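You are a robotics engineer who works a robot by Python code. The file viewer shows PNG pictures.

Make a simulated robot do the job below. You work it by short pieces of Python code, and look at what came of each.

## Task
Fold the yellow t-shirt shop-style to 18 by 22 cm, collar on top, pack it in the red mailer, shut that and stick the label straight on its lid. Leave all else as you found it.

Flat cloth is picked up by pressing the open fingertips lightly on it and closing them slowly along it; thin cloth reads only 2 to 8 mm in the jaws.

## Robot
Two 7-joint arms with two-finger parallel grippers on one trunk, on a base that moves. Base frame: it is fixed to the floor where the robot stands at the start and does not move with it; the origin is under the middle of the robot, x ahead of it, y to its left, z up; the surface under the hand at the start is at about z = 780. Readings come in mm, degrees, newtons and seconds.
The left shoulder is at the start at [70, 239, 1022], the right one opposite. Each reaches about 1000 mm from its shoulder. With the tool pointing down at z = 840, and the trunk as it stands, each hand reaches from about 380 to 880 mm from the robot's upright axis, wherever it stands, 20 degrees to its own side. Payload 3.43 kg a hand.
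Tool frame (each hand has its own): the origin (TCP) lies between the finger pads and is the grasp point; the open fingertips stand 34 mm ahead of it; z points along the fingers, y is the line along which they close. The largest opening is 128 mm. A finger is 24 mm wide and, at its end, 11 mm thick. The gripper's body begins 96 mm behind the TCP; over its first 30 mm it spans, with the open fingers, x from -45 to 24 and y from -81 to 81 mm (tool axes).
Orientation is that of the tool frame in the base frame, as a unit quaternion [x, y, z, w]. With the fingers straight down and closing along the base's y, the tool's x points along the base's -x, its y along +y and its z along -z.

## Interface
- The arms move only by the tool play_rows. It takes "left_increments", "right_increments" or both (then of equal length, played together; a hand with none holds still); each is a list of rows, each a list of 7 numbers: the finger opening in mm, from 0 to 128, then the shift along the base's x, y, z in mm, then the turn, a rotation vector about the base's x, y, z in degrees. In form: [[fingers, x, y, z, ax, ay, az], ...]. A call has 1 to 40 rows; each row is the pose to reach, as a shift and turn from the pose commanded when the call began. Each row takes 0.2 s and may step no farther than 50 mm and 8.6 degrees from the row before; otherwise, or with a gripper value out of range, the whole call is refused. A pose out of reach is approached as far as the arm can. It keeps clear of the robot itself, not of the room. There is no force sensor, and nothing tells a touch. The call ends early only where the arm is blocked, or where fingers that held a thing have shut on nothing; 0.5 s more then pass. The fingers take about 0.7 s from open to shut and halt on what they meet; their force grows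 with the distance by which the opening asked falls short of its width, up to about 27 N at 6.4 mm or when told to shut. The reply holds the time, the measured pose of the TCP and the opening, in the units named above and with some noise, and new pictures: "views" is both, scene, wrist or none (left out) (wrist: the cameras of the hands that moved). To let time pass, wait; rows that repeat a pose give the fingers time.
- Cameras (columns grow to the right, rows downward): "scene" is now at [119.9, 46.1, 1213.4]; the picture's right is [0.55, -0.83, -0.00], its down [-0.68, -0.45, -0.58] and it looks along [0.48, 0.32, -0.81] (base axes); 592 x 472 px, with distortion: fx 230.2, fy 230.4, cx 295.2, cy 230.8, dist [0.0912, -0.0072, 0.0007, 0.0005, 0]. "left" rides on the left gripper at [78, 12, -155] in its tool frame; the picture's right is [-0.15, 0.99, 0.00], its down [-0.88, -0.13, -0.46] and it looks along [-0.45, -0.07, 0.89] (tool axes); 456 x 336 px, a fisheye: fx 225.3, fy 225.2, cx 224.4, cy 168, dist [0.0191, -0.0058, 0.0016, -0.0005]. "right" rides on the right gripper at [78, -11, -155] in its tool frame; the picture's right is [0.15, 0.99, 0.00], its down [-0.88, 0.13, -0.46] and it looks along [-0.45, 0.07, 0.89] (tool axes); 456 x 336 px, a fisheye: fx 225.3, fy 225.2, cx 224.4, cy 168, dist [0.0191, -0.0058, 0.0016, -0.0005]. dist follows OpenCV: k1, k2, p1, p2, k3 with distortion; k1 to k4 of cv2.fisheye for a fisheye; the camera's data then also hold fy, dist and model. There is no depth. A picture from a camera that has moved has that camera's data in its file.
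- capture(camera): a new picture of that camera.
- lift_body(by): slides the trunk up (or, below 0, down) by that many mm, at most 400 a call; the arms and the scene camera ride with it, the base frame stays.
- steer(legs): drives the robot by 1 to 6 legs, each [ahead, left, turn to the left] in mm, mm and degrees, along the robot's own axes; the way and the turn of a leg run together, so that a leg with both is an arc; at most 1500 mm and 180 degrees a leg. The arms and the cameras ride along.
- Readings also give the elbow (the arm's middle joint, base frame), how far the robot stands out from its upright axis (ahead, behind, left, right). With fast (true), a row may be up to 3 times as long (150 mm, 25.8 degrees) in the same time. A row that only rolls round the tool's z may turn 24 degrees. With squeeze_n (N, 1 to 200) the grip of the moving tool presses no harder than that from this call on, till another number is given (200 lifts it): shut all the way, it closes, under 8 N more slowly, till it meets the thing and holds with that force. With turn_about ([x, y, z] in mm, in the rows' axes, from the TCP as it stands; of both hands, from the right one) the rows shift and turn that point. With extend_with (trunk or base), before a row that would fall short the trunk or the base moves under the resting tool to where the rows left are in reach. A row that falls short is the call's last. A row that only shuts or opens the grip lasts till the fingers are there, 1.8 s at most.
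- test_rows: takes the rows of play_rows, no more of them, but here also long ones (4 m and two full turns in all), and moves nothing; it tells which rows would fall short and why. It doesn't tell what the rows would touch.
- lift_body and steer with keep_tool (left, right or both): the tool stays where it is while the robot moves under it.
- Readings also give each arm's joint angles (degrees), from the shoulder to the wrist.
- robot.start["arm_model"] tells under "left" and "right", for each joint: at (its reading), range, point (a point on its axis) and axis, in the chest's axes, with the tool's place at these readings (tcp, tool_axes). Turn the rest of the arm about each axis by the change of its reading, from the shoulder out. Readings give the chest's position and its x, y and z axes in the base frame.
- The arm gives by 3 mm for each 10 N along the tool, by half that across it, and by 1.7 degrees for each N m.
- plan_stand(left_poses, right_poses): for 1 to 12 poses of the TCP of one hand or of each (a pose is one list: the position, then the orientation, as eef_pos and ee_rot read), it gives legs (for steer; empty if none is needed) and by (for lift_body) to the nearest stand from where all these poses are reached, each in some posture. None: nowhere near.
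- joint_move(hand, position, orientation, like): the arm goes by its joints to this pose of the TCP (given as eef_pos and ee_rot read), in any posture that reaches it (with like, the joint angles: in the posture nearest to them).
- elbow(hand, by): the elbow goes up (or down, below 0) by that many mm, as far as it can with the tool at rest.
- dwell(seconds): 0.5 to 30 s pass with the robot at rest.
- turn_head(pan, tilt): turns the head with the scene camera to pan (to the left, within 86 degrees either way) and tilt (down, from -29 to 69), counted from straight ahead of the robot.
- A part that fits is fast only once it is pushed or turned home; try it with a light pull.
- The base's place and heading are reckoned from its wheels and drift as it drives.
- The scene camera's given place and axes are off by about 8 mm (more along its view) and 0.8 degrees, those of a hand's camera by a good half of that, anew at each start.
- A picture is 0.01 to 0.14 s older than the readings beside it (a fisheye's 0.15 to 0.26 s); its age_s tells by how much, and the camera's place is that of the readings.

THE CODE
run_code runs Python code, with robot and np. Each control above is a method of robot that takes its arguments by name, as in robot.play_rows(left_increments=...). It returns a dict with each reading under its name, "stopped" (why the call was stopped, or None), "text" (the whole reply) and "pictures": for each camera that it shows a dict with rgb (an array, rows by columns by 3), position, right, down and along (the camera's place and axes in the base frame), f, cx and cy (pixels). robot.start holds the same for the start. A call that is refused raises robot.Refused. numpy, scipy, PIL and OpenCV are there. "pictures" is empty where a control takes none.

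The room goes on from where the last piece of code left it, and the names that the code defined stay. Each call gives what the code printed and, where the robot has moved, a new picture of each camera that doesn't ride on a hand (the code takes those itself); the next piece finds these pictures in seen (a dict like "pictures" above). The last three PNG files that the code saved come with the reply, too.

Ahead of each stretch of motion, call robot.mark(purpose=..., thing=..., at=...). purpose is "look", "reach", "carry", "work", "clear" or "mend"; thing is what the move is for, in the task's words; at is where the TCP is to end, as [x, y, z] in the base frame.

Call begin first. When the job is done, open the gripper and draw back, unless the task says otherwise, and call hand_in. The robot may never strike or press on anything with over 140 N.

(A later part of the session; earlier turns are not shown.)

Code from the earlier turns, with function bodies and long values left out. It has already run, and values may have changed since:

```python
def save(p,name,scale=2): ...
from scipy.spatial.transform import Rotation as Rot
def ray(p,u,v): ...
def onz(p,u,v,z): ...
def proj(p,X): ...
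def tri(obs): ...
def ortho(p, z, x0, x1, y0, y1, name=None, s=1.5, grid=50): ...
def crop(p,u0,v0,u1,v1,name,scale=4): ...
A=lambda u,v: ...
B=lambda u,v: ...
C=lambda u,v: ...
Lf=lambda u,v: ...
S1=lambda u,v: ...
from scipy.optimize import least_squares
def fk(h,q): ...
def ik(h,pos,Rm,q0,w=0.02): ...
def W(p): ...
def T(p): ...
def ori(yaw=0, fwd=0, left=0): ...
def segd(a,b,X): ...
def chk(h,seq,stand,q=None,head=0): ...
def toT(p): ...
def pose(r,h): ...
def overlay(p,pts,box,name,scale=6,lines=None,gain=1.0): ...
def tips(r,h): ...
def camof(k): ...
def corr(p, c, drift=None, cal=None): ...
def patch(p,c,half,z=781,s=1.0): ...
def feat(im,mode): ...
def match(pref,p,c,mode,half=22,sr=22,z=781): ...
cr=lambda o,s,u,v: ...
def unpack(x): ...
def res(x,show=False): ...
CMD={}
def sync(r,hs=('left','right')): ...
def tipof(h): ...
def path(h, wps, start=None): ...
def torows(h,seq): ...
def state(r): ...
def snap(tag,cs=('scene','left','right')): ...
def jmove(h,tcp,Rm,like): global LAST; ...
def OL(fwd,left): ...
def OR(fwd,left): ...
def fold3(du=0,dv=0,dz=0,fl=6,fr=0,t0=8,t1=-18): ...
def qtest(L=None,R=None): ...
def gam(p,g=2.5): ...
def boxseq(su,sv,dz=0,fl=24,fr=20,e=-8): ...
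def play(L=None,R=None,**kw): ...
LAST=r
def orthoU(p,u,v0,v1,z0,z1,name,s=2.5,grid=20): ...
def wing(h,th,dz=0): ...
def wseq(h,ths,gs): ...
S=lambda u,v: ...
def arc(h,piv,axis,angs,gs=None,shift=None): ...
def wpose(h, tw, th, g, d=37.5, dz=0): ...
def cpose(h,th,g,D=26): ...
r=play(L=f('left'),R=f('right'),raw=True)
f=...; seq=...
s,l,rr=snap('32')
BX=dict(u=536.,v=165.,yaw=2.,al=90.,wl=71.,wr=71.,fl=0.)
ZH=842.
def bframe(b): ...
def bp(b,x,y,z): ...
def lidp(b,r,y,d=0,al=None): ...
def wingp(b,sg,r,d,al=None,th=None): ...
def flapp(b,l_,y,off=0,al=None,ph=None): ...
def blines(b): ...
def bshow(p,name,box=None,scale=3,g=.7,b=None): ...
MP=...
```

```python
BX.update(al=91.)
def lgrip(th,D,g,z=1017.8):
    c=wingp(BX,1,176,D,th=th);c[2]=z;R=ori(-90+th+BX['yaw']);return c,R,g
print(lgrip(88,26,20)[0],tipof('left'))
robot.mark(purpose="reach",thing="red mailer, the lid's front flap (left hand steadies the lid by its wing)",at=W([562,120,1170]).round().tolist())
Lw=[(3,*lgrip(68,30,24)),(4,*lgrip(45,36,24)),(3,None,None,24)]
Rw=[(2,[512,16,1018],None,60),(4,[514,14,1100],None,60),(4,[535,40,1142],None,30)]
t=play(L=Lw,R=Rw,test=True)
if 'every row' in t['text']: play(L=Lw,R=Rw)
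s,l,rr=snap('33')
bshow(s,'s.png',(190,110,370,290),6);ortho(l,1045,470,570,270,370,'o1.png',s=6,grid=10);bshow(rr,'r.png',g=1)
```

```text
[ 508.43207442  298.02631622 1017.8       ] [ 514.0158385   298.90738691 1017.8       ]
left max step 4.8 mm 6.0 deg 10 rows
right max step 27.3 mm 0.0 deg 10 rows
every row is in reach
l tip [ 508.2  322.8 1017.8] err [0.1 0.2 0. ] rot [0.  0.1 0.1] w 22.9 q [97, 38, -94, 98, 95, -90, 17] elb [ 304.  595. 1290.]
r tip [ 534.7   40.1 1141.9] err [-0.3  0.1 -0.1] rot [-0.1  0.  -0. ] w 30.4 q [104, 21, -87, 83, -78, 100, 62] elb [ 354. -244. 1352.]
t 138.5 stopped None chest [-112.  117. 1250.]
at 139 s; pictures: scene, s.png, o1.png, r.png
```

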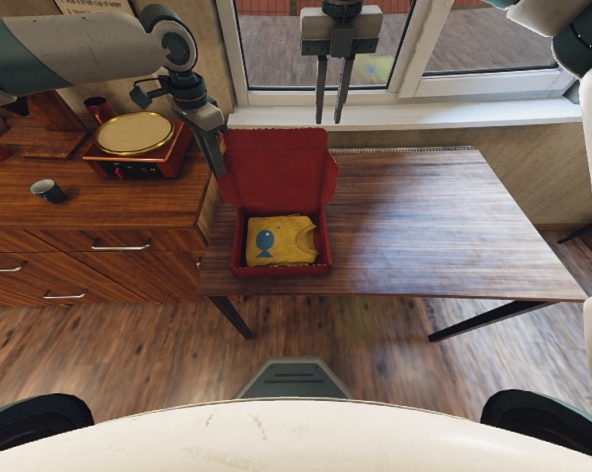

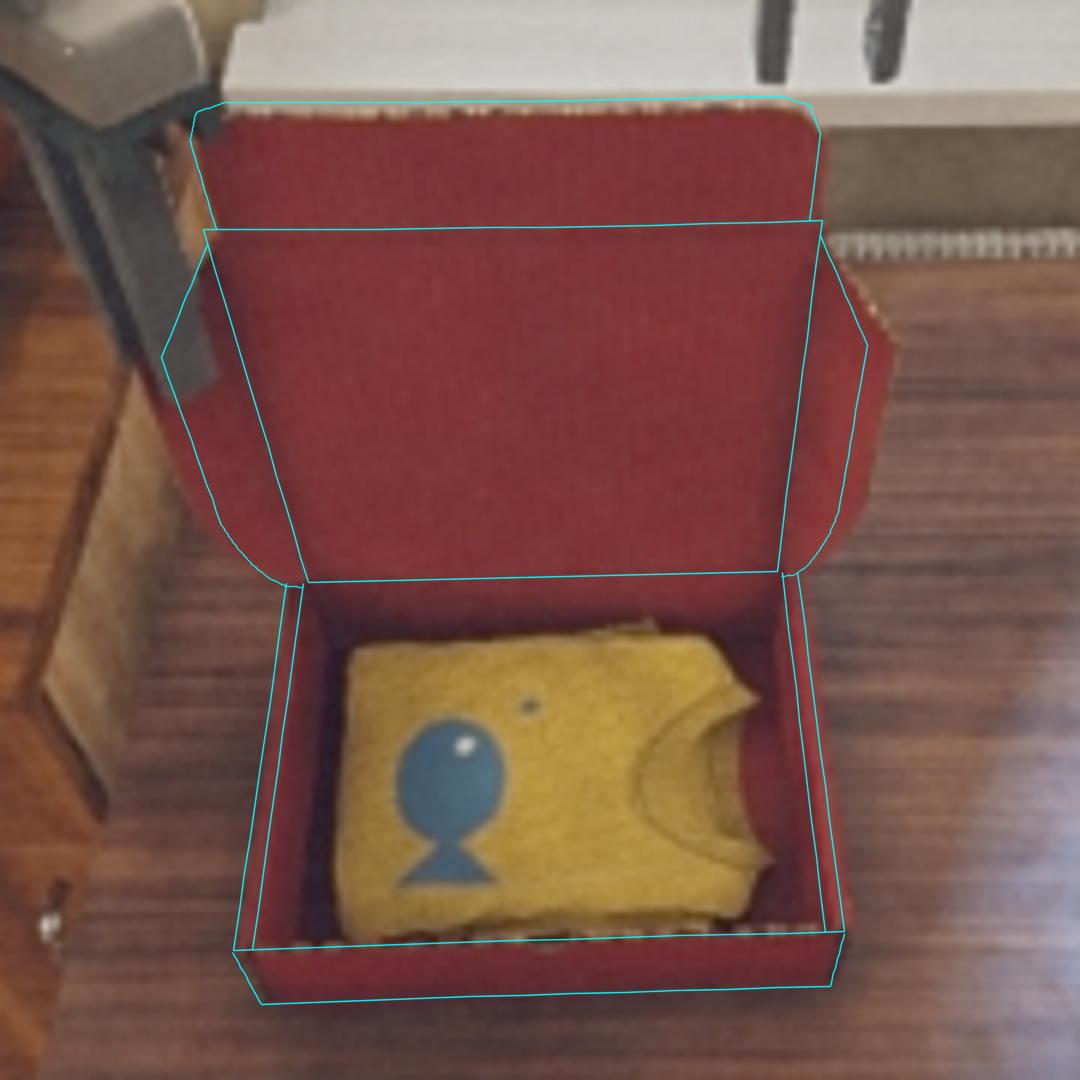

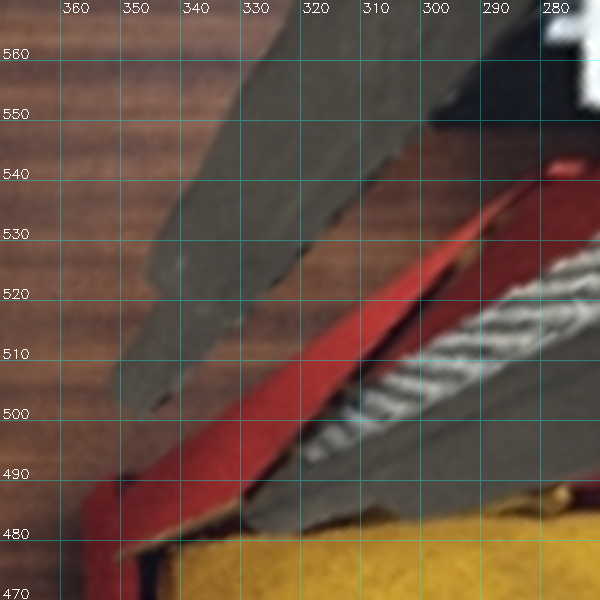

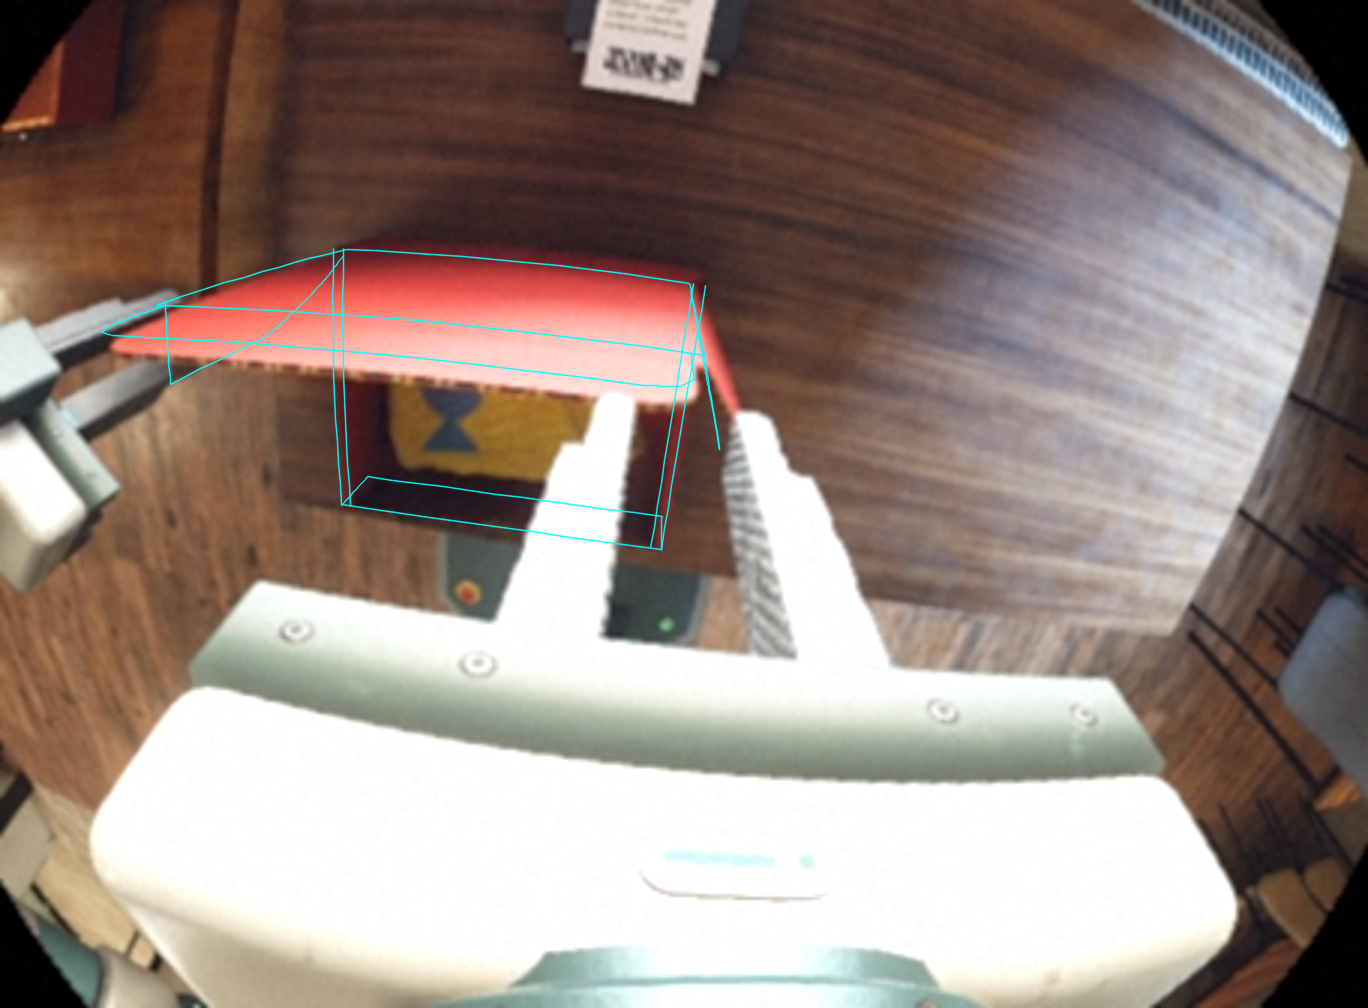

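```python
BX.update(wl=45.,wr=55.)
def fpush(ph,tilt,y=-55,l_=42,gap=0):
    R=ori(-180+BX['yaw'],tilt); c=flapp(BX,l_,y,1.3+gap,ph=ph)+12*R[:,0]
    return c,R,0
Rw=[(3,fpush(0,0,gap=8)[0]+[0,-15,32],ori(-178),8),(3,*fpush(0,0,gap=6))]
play(L=[(3,None,None,12),(3,None,None,0)],R=Rw)
s,l,rr=snap('34')
bshow(s,'s.png',(190,110,370,290),6);bshow(rr,'r.png',g=1)
```

```text
l tip [ 507.5  323.  1017.8] err [-0.6  0.4  0. ] rot [-0.  -0.1 -0. ] w 1.9 q [97, 38, -93, 98, 95, -90, 17] elb [ 303.  597. 1289.]
r tip [ 561.4  110.7 1109. ] err [-0.5 -0.1  0.2] rot [-0.2  0.1  0.1] w 0.0 q [101, 11, -88, 72, -81, 97, 60] elb [ 372. -171. 1336.]
t 140.5 stopped None chest [-112.  117. 1250.]
at 141 s; pictures: scene, s.png, r.png
```

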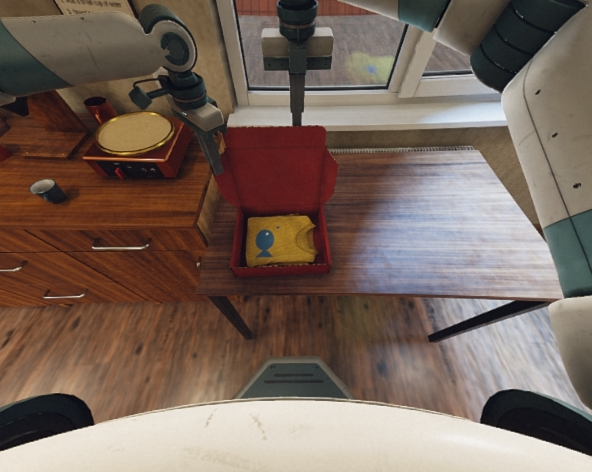

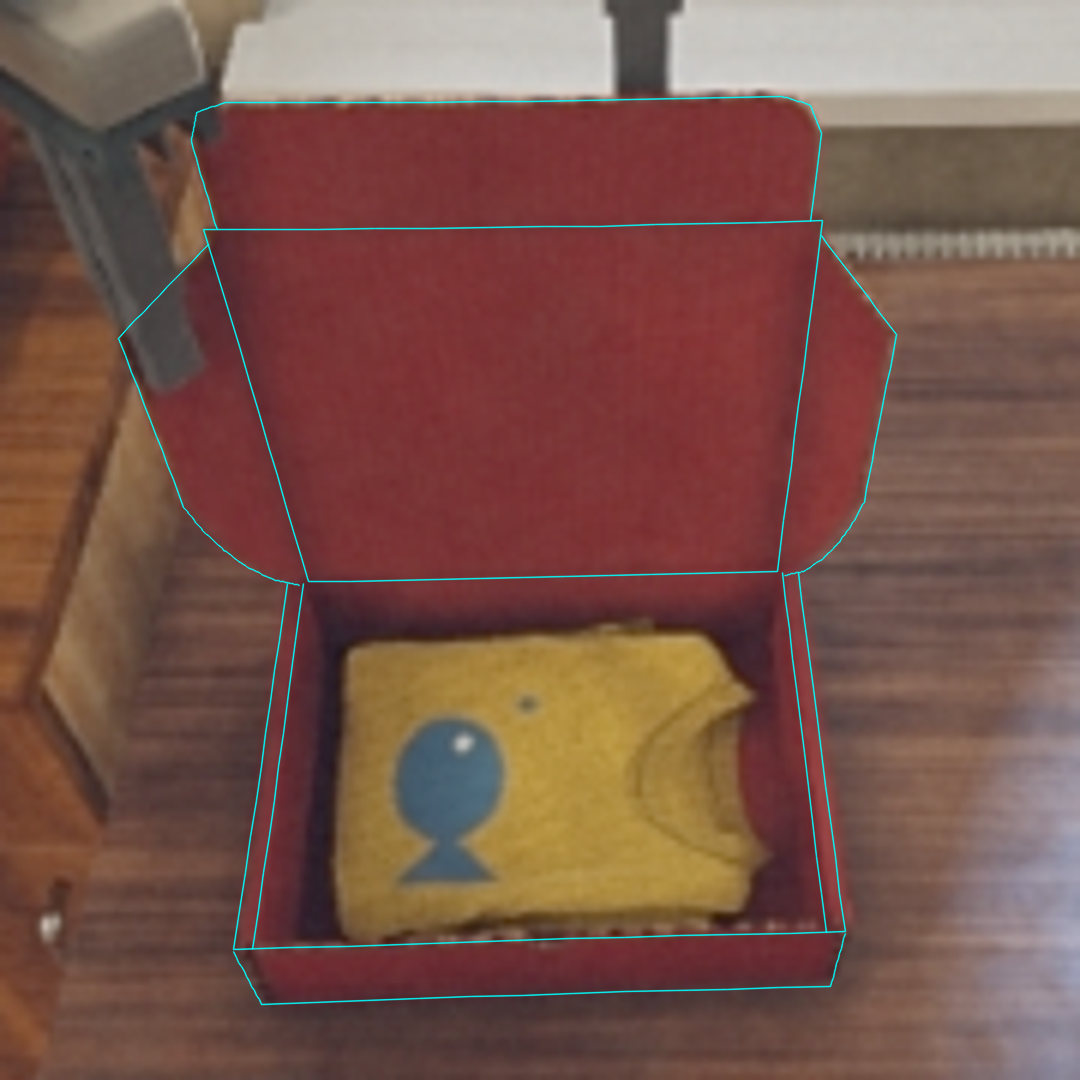

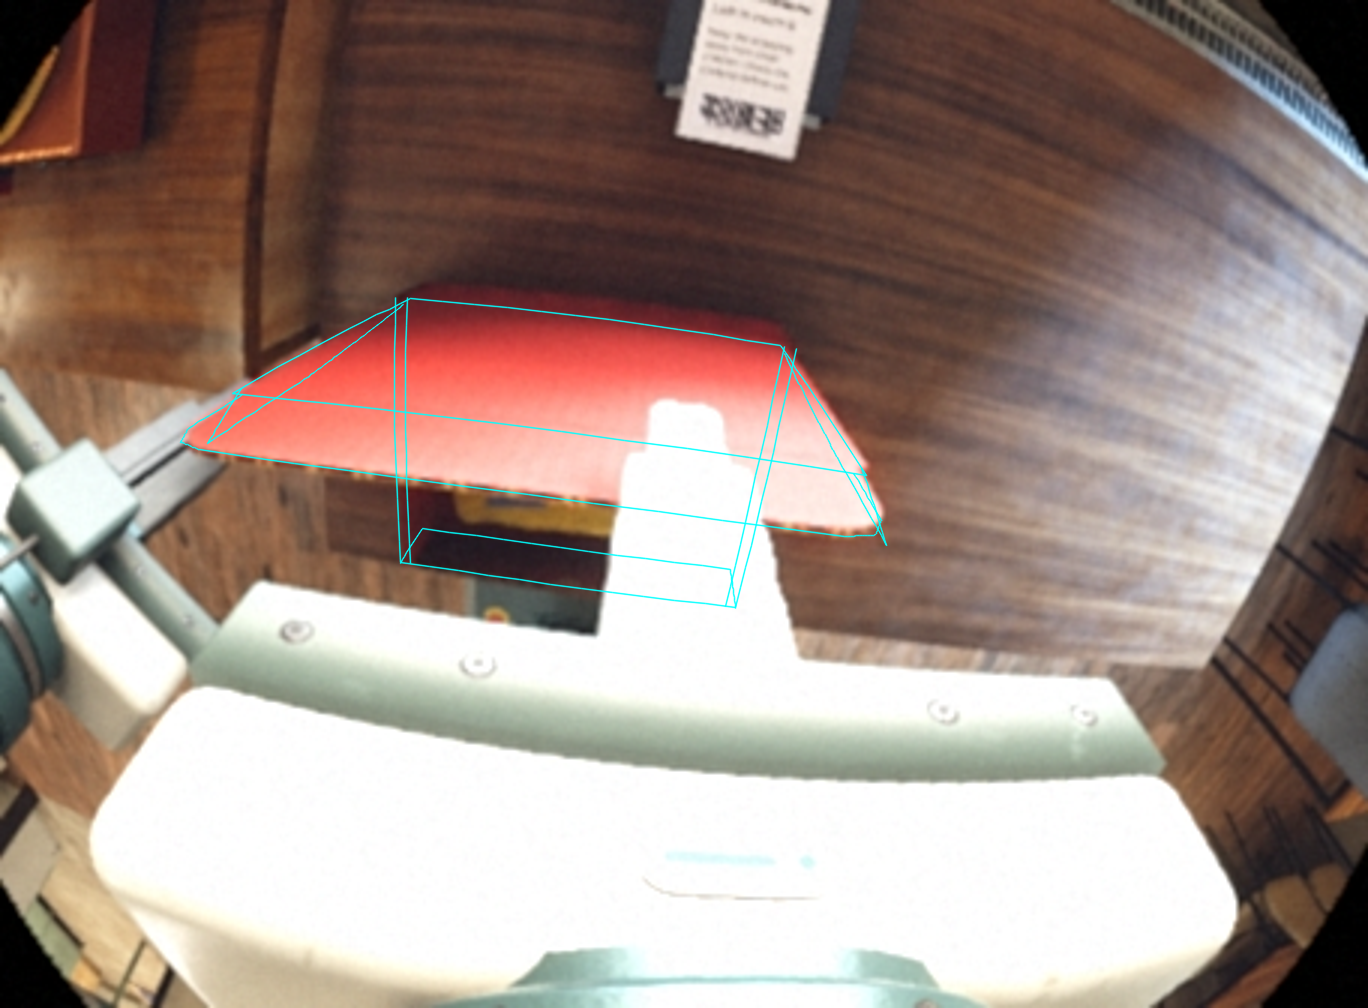

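```python
robot.mark(purpose="work",thing="red mailer, crease the lid's front flap",at=W([497,110,1083]).round().tolist())
Rw=[(1,*fpush(ph,tl)) for ph,tl in((2,0),(12,1),(24,3),(36,5),(48,8),(60,11),(72,15),(84,19),(95,23),(105,26),(113,29),(118,30))]
t=play(R=Rw,test=True)
if 'every row' in t['text']: play(R=Rw)
s,l,rr=snap('35')
BX['fl']=118
bshow(s,'s.png',(190,110,370,290),6);bshow(l,'l.png');bshow(rr,'r.png',g=1)
```

```text
right max step 10.1 mm 4.0 deg 12 rows
every row is in reach
l tip [ 507.6  323.3 1017.6] err [-0.5  0.8 -0.2] rot [ 0.2 -0.2  0.1] w 1.9 q [97, 38, -94, 98, 95, -90, 17] elb [ 304.  596. 1290.]
r tip [ 514.  109. 1055.] err [-0.2 -0.2 -0.1] rot [ 0. -0. -0.] w 0.0 q [100, 19, -96, 114, -112, 87, 95] elb [ 364. -229. 1322.]
t 143.5 stopped None chest [-112.  117. 1250.]
at 143 s; pictures: scene, s.png, l.png, r.png
```

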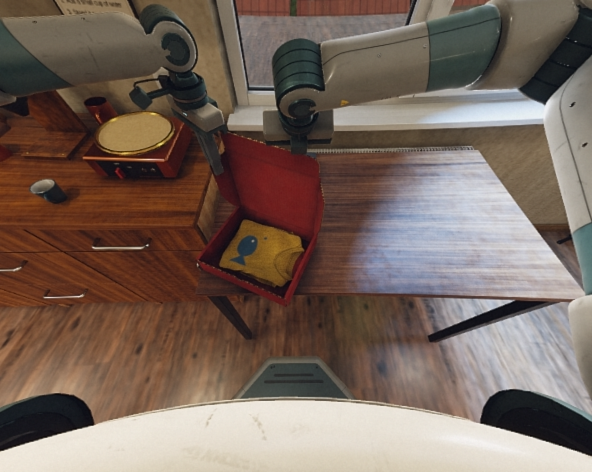

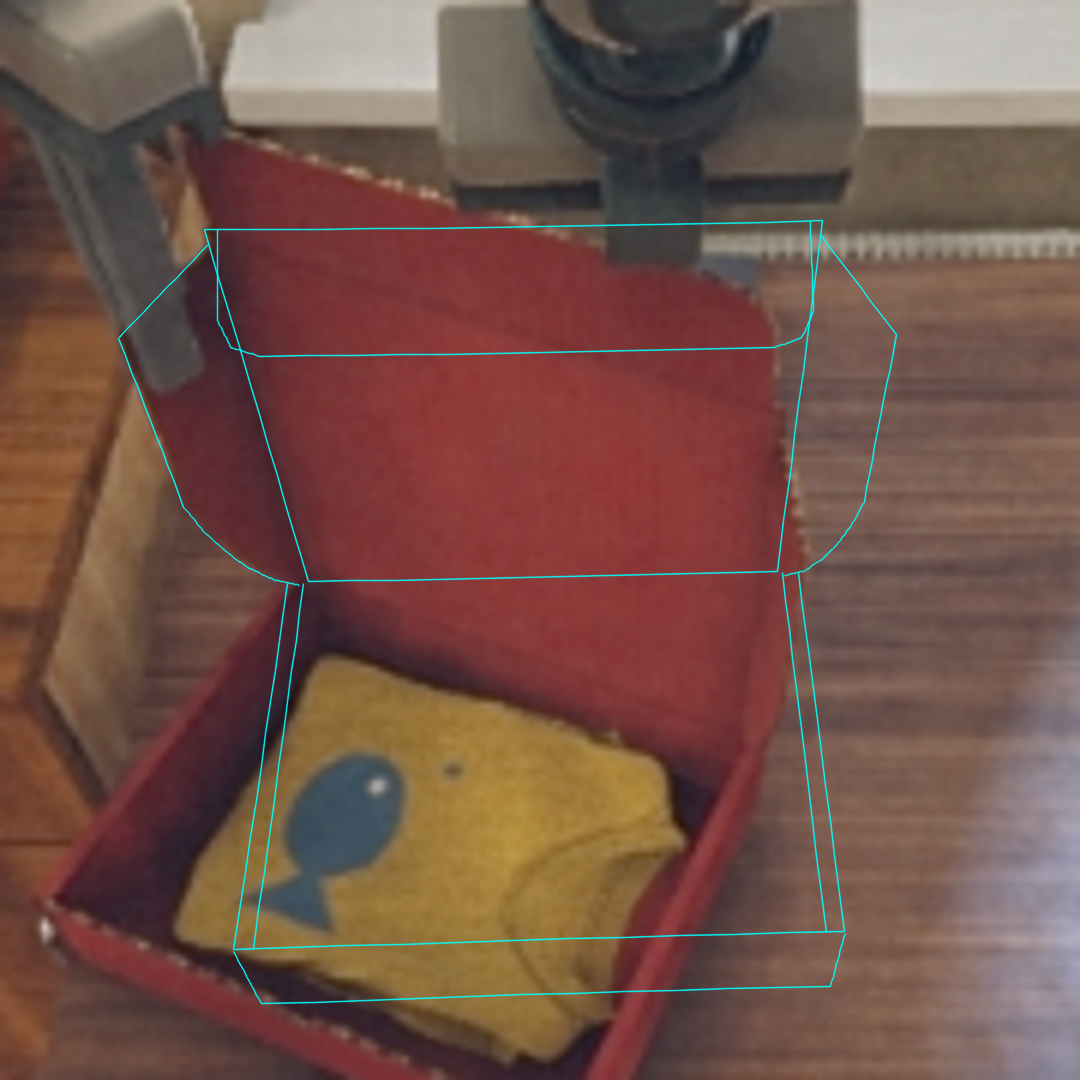

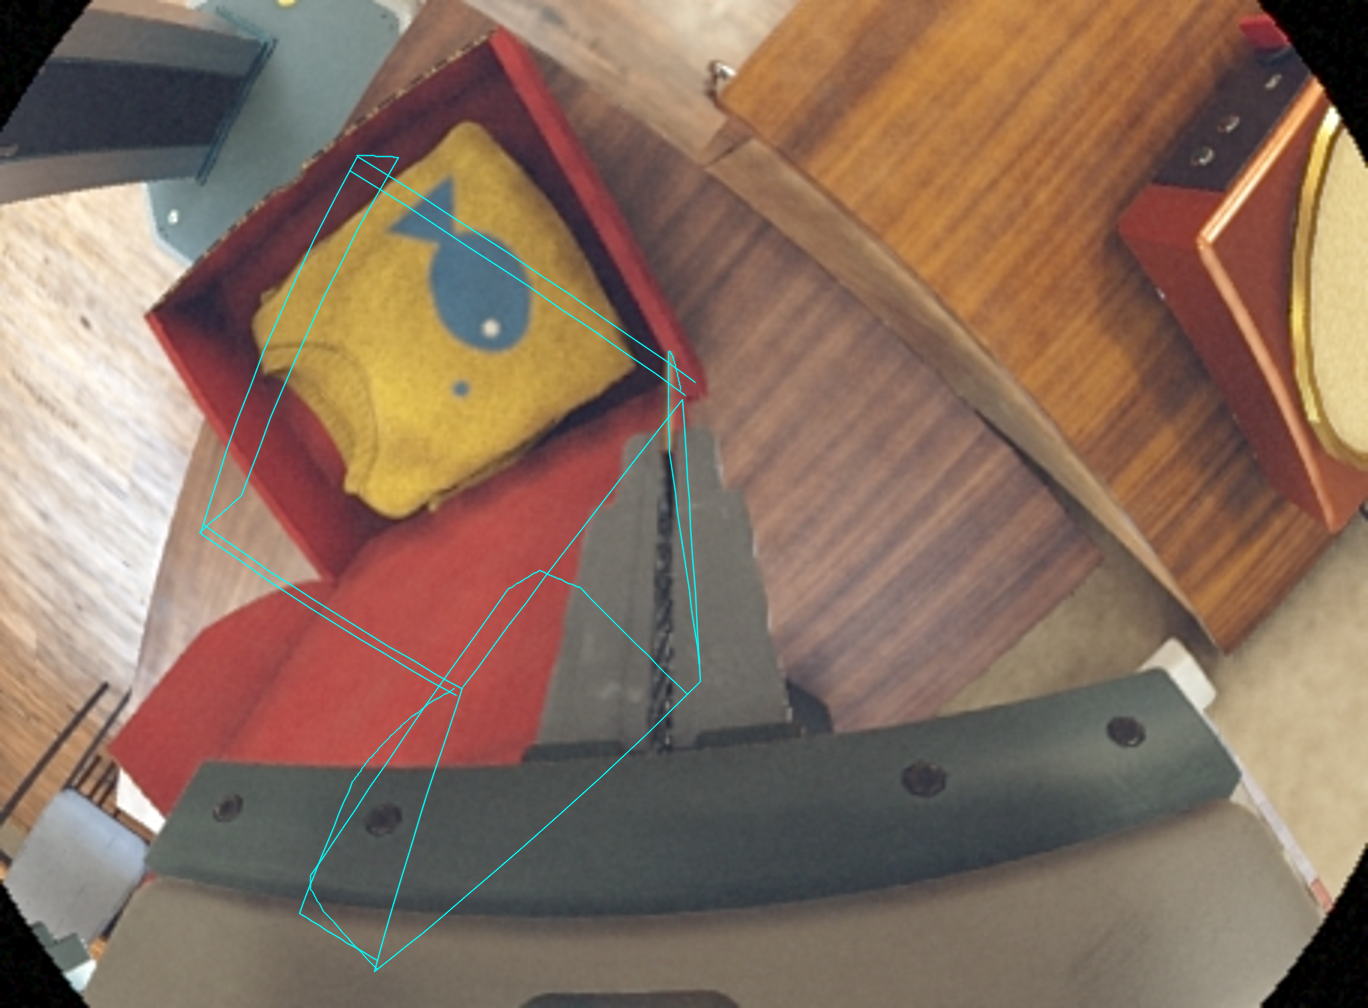

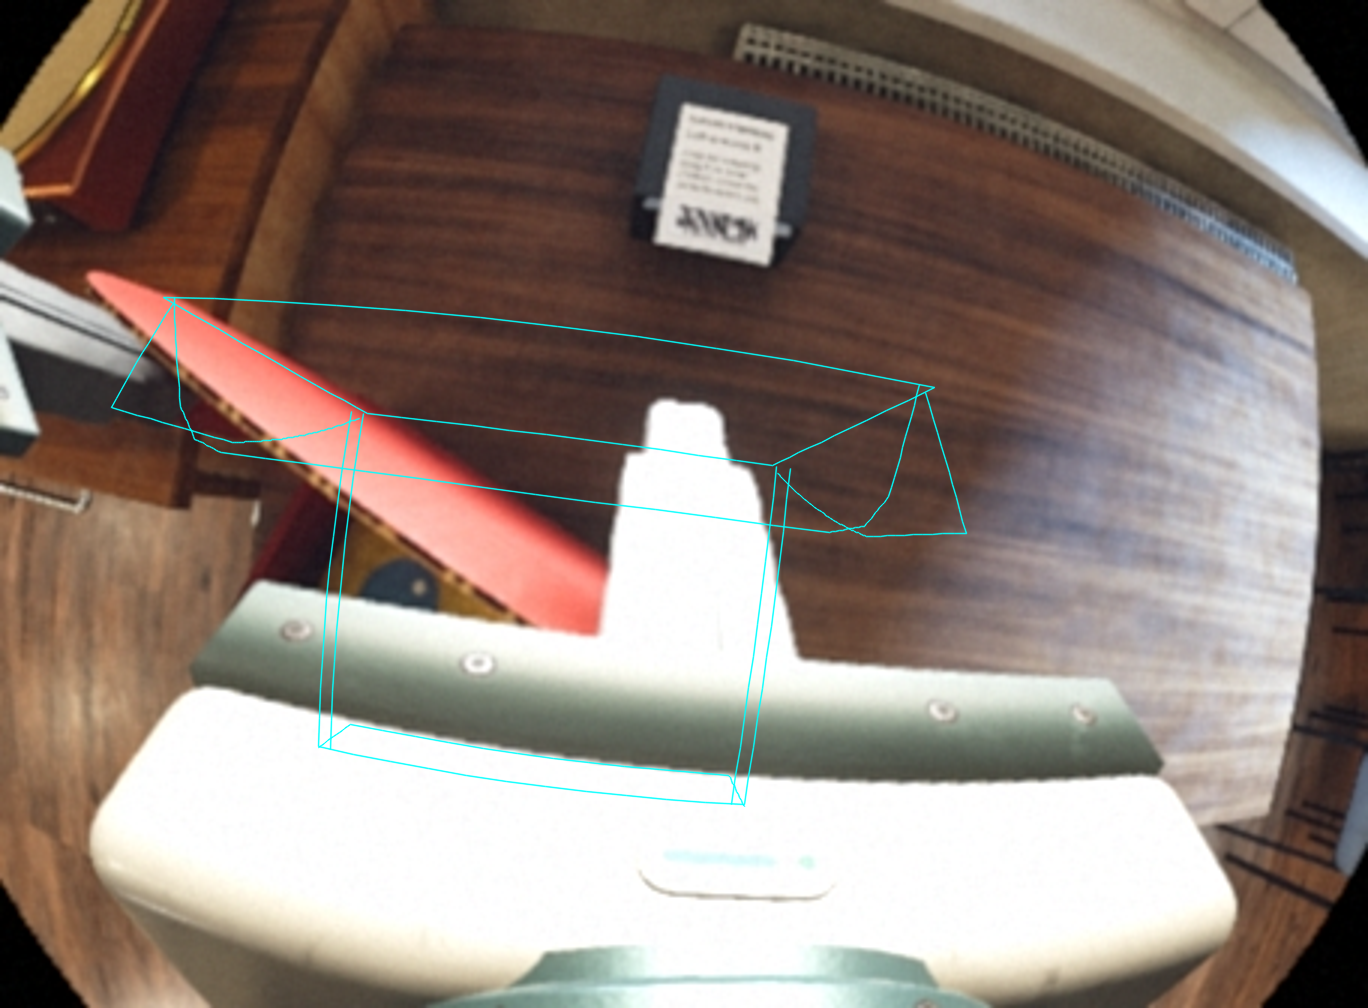

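```python
def bfit(obs,keys,b0,show=True):
    def mk(x):
        b=dict(b0);b.update(dict(zip(keys,x)));return b
    def f(x):
        b=mk(x);return np.ravel([proj(p,(MP[n] if isinstance(n,str) else n)(b))[0]-[u,v] for p,n,u,v in obs])
    so=least_squares(f,[b0[k] for k in keys],loss='soft_l1');b=mk(so.x)
    if show: print({k:round(float(v),1) for k,v in b.items()},'res',so.fun.round(1).tolist())
    return b
px=lambda u,v,sc,o=(0,0):(o[0]+u/sc-.5,o[1]+v/sc-.5)
b=dict(BX);b.update(u=480,v=175,yaw=-22,fl=0,wl=68)
obs=[(l,'FL',*px(503,27,3)),(l,'FR',*px(146,315,3)),(l,'HR',*px(325,582,3)),(l,'WR',*px(106,746,3)),(l,'MR',*px(203,630,3)),(s,'FL',*px(40,902,6,(190,110))),(s,'HR',*px(763,742,6,(190,110)))]
BX=bfit(obs,['u','v','yaw','al','wr'],b);BX['wl']=47-BX['yaw']
bshow(s,'s.png',(180,110,360,320),5);bshow(rr,'r.png',g=1)
print(bp(BX,-227,-145,780),lidp(BX,200,133))
```

```text
{'u': 479.7, 'v': 177.3, 'yaw': -24.1, 'al': 90.2, 'wl': 68.0, 'wr': 59.1, 'fl': 0.0} res [0.0, -0.3, -0.4, 0.3, 1.4, 1.4, -0.2, 0.5, -0.6, -0.6, -1.3, -0.6, 0.4, 0.9]
[213.25518196 137.46977973 780.        ] [ 534.59967676  298.38431474 1041.99857964]
at 143 s; pictures: s.png, r.png
```

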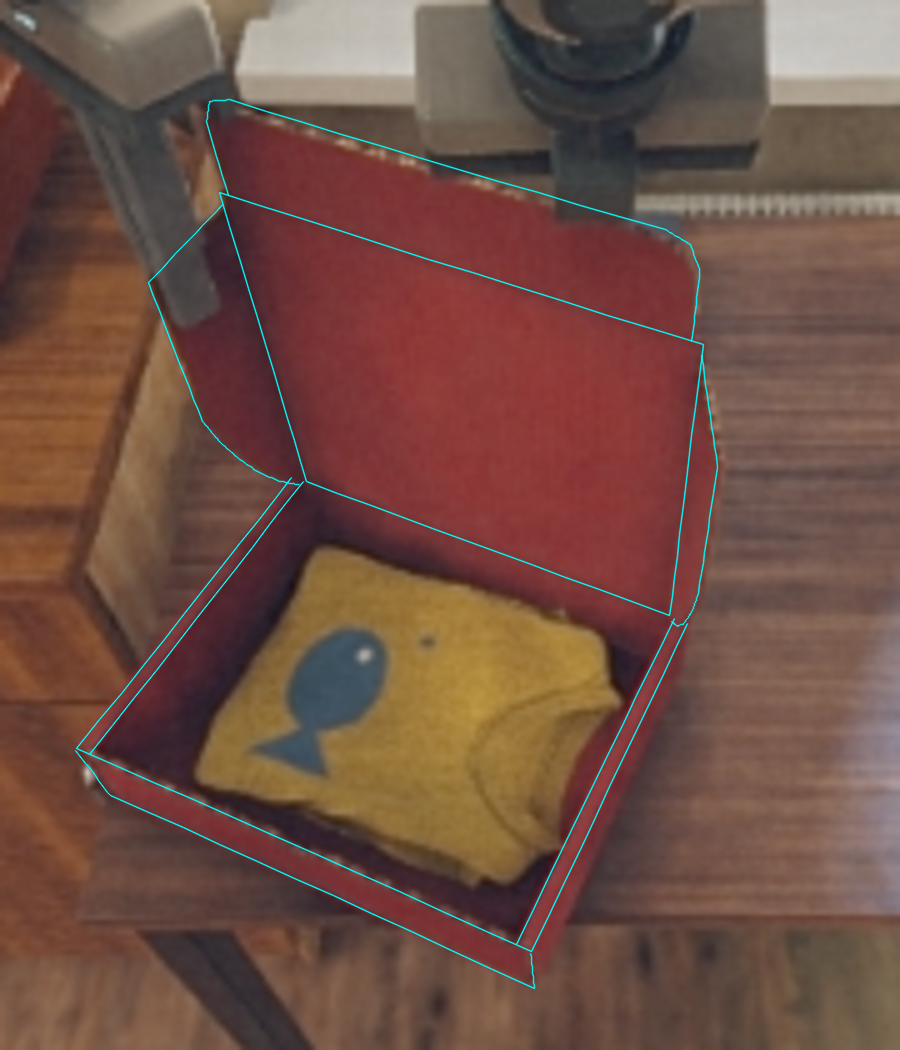

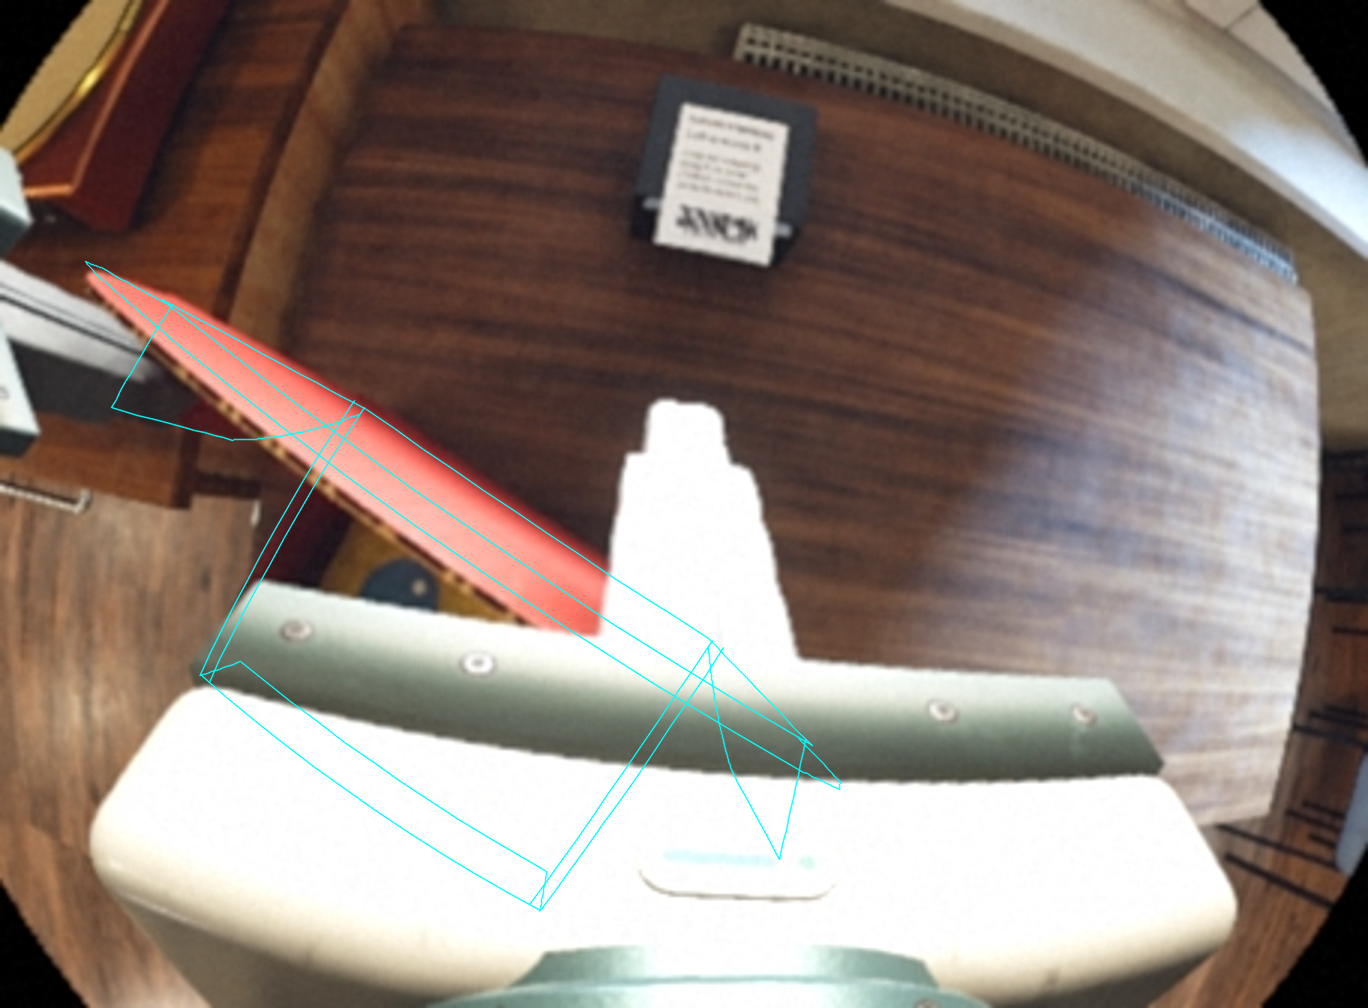

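```python
BX['fl']=3
def fgrip(b,ph,l_=20,y=-70,g=0):
    R=Rot.from_euler('z',b['yaw'],degrees=True).as_matrix()@ori(-90,ph+90-b['al'])
    return flapp(b,l_,y,0,ph=ph),R,g
robot.mark(purpose="mend",thing="red mailer, pinch the front flap to swing it back",at=W(fgrip(BX,3)[0]+[0,0,34]).round().tolist())
Rw=[(4,[516,109,1120],ori(-165,15),10),(7,fgrip(BX,3,l_=72)[0],fgrip(BX,0)[1],32)]
t=play(R=Rw,test=True)
if 'every row' in t['text']: play(R=Rw)
s,l,rr=snap('36')
bshow(s,'s.png',(180,110,360,320),5);bshow(rr,'r.png',g=1);ortho(rr,1123,400,520,50,190,'o1.png',s=6,grid=10)
print(flapp(BX,56,-70),flapp(BX,56,-110),flapp(BX,56,-20))
```

```text
right max step 22.4 mm 7.6 deg 11 rows
every row is in reach
l tip [ 507.6  322.9 1017.6] err [-0.5  0.3 -0.2] rot [ 0.1 -0.2  0.1] w 1.9 q [96, 38, -94, 98, 95, -90, 17] elb [ 304.  596. 1290.]
r tip [ 448.4  113.9 1139. ] err [-0.3 -0.6  0.1] rot [-0.  -0.   0.2] w 31.9 q [104, 17, -84, 96, -76, 98, 15] elb [ 362. -212. 1356.]
t 146.2 stopped None chest [-112.  117. 1251.]
[ 449.39503858  114.1126009  1122.93230443] [ 433.07834455   77.59184658 1122.93230443] [ 469.79090612  159.76354379 1122.93230443]
at 146 s; pictures: scene, s.png, r.png, o1.png
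```

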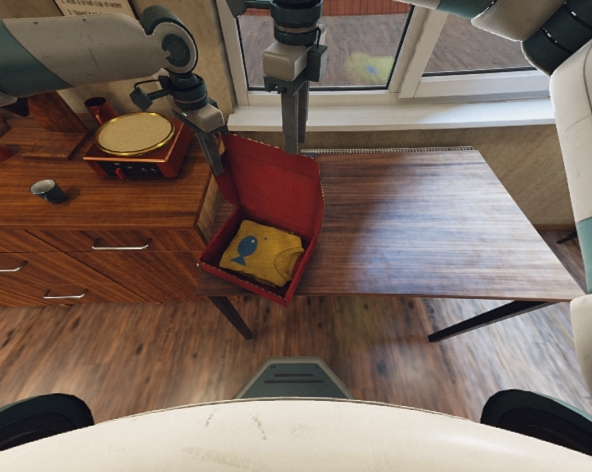

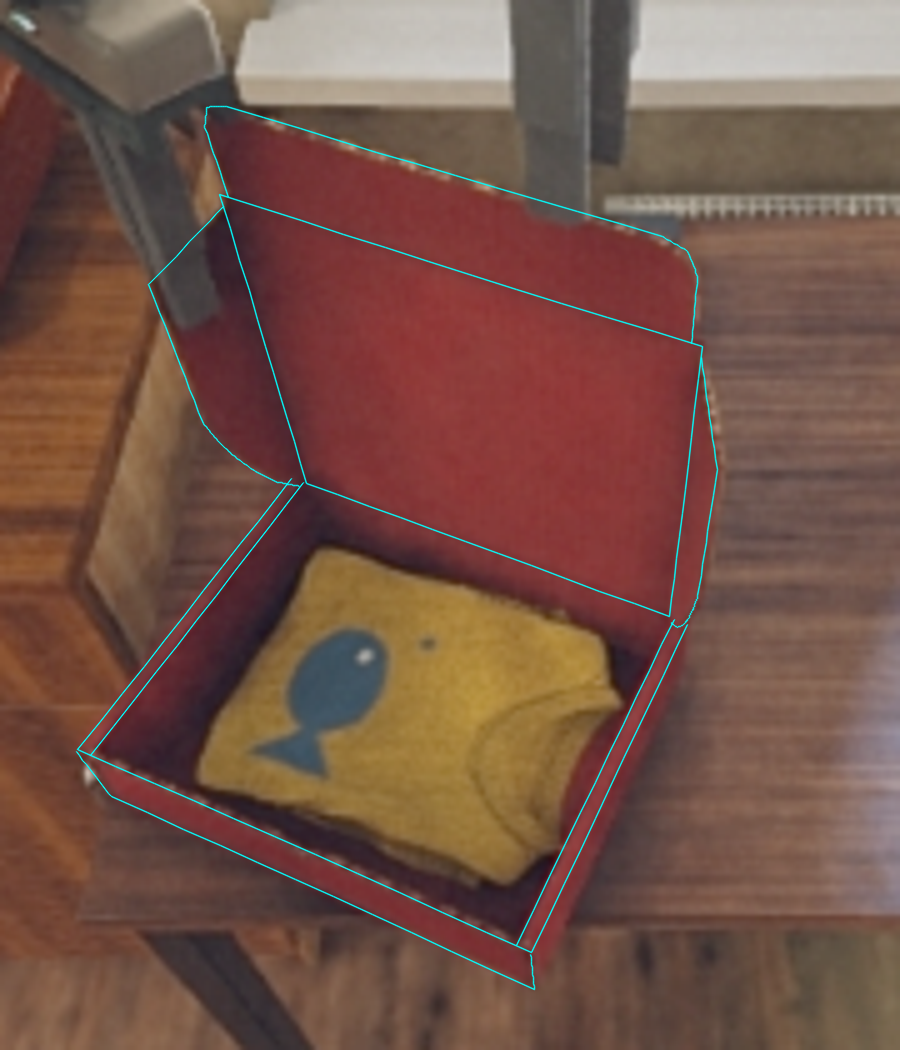

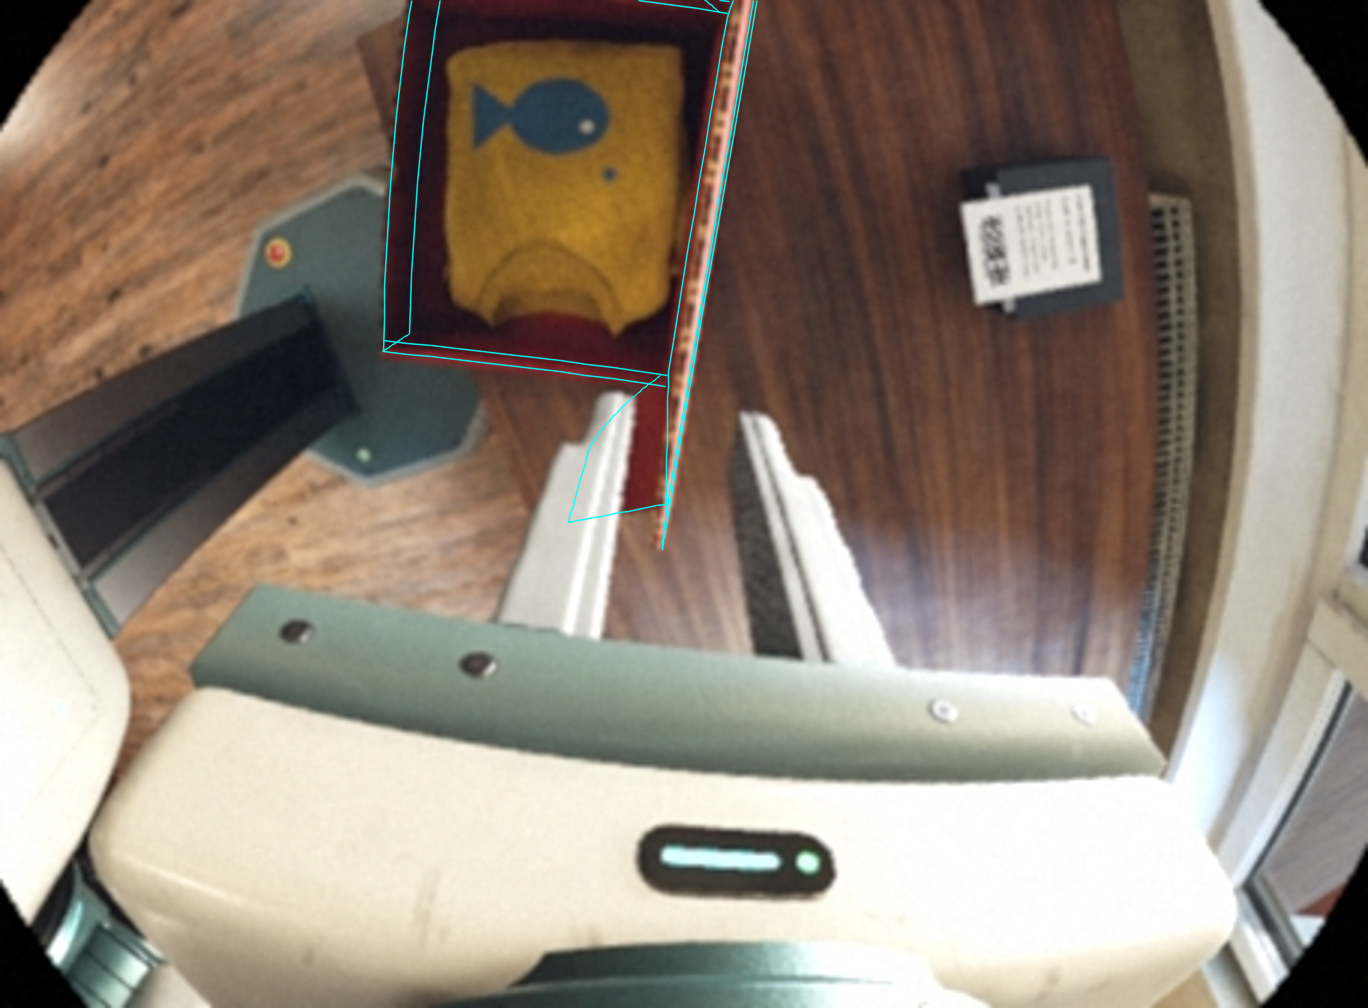

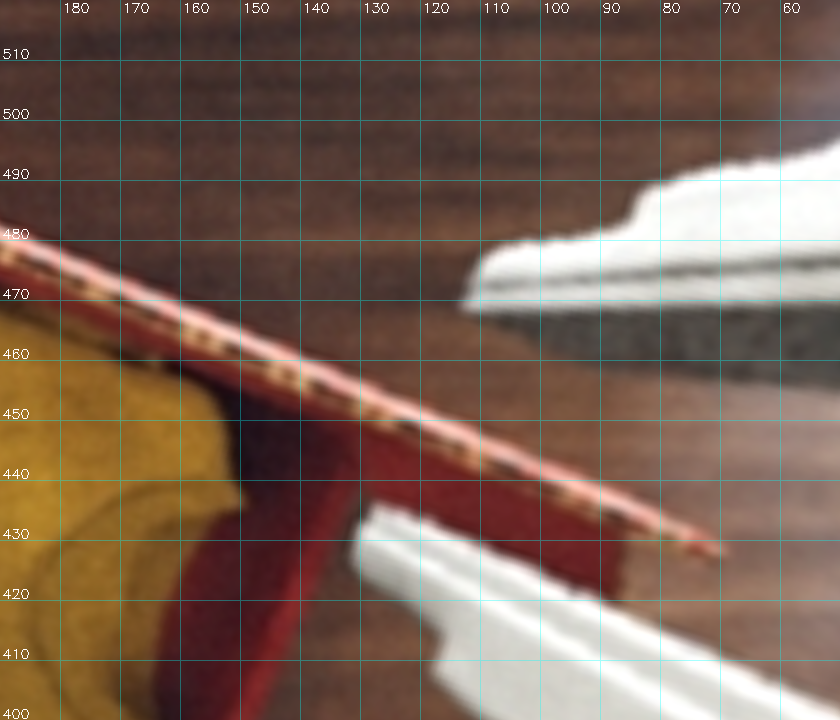

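```python
BX['fl']=6
play(R=[(4,*fgrip(BX,6,g=22)),(3,None,None,0)])
def swing(b0,b1,n):
    # box pivots about its left crease while that crease moves straight
    c0=lidp(b0,176,133);c1=lidp(b1,176,133);L=[];R=[]
    for i in range(1,n+1):
        f=.5-.5*np.cos(np.pi*i/n); Q=Rot.from_euler('z',f*(b1['yaw']-b0['yaw']),degrees=True).as_matrix(); c=c0+f*(c1-c0)
        p,Rm,g=CMD['left'];L.append((p+c-c0,Rm,0))
        p,Rm,g=CMD['right'];R.append((c+Q@(p-c0),Q@Rm,0))
    return L,R
B1=dict(BX);B1.update(u=550.,v=165.,yaw=0.,wl=47.)
L_,R_=swing(BX,B1,10)
robot.mark(purpose="mend",thing="red mailer, back to its place",at=W(R_[-1][0]).round().tolist())
t=play(L=L_,R=R_,raw=True,test=True)
if 'every row' in t['text']:
    r=play(L=L_,R=R_,raw=True)
    if not r['stopped']: BX=B1
s,l,rr=snap('37')
bshow(s,'s.png',(190,110,370,290),6);bshow(l,'l.png');bshow(rr,'r.png',g=1)
```

```text
l tip [ 507.5  323.  1017.5] err [-0.6  0.4 -0.3] rot [ 0.1 -0.2  0.1] w 1.9 q [97, 38, -94, 98, 95, -90, 17] elb [ 304.  596. 1289.]
r tip [ 449.9  113.  1086.9] err [-0.1 -0.8 -0. ] rot [-0.   0.1  0.1] w 1.9 q [102, 16, -89, 102, -83, 94, 20] elb [ 365. -210. 1339.]
t 148.2 stopped None chest [-112.  117. 1250.]
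left max step 2.5 mm 0.0 deg 10 rows
right max step 15.6 mm 3.7 deg 10 rows
every row is in reach
l tip [ 524.2  322.9 1017.7] err [-0.   0.8 -0.1] rot [ 0.2 -0.1  0.1] w 1.9 q [96, 36, -93, 95, 95, -90, 15] elb [ 310.  587. 1289.]
r tip [ 548.5   94.1 1086.6] err [-0.3 -0.9 -0.3] rot [-0.1  0.2 -0.2] w 1.9 q [100, 16, -88, 85, -87, 93, -21] elb [ 369. -209. 1322.]
t 150.7 stopped None chest [-112.  117. 1250.]
at 151 s; pictures: scene, s.png, l.png, r.png
```

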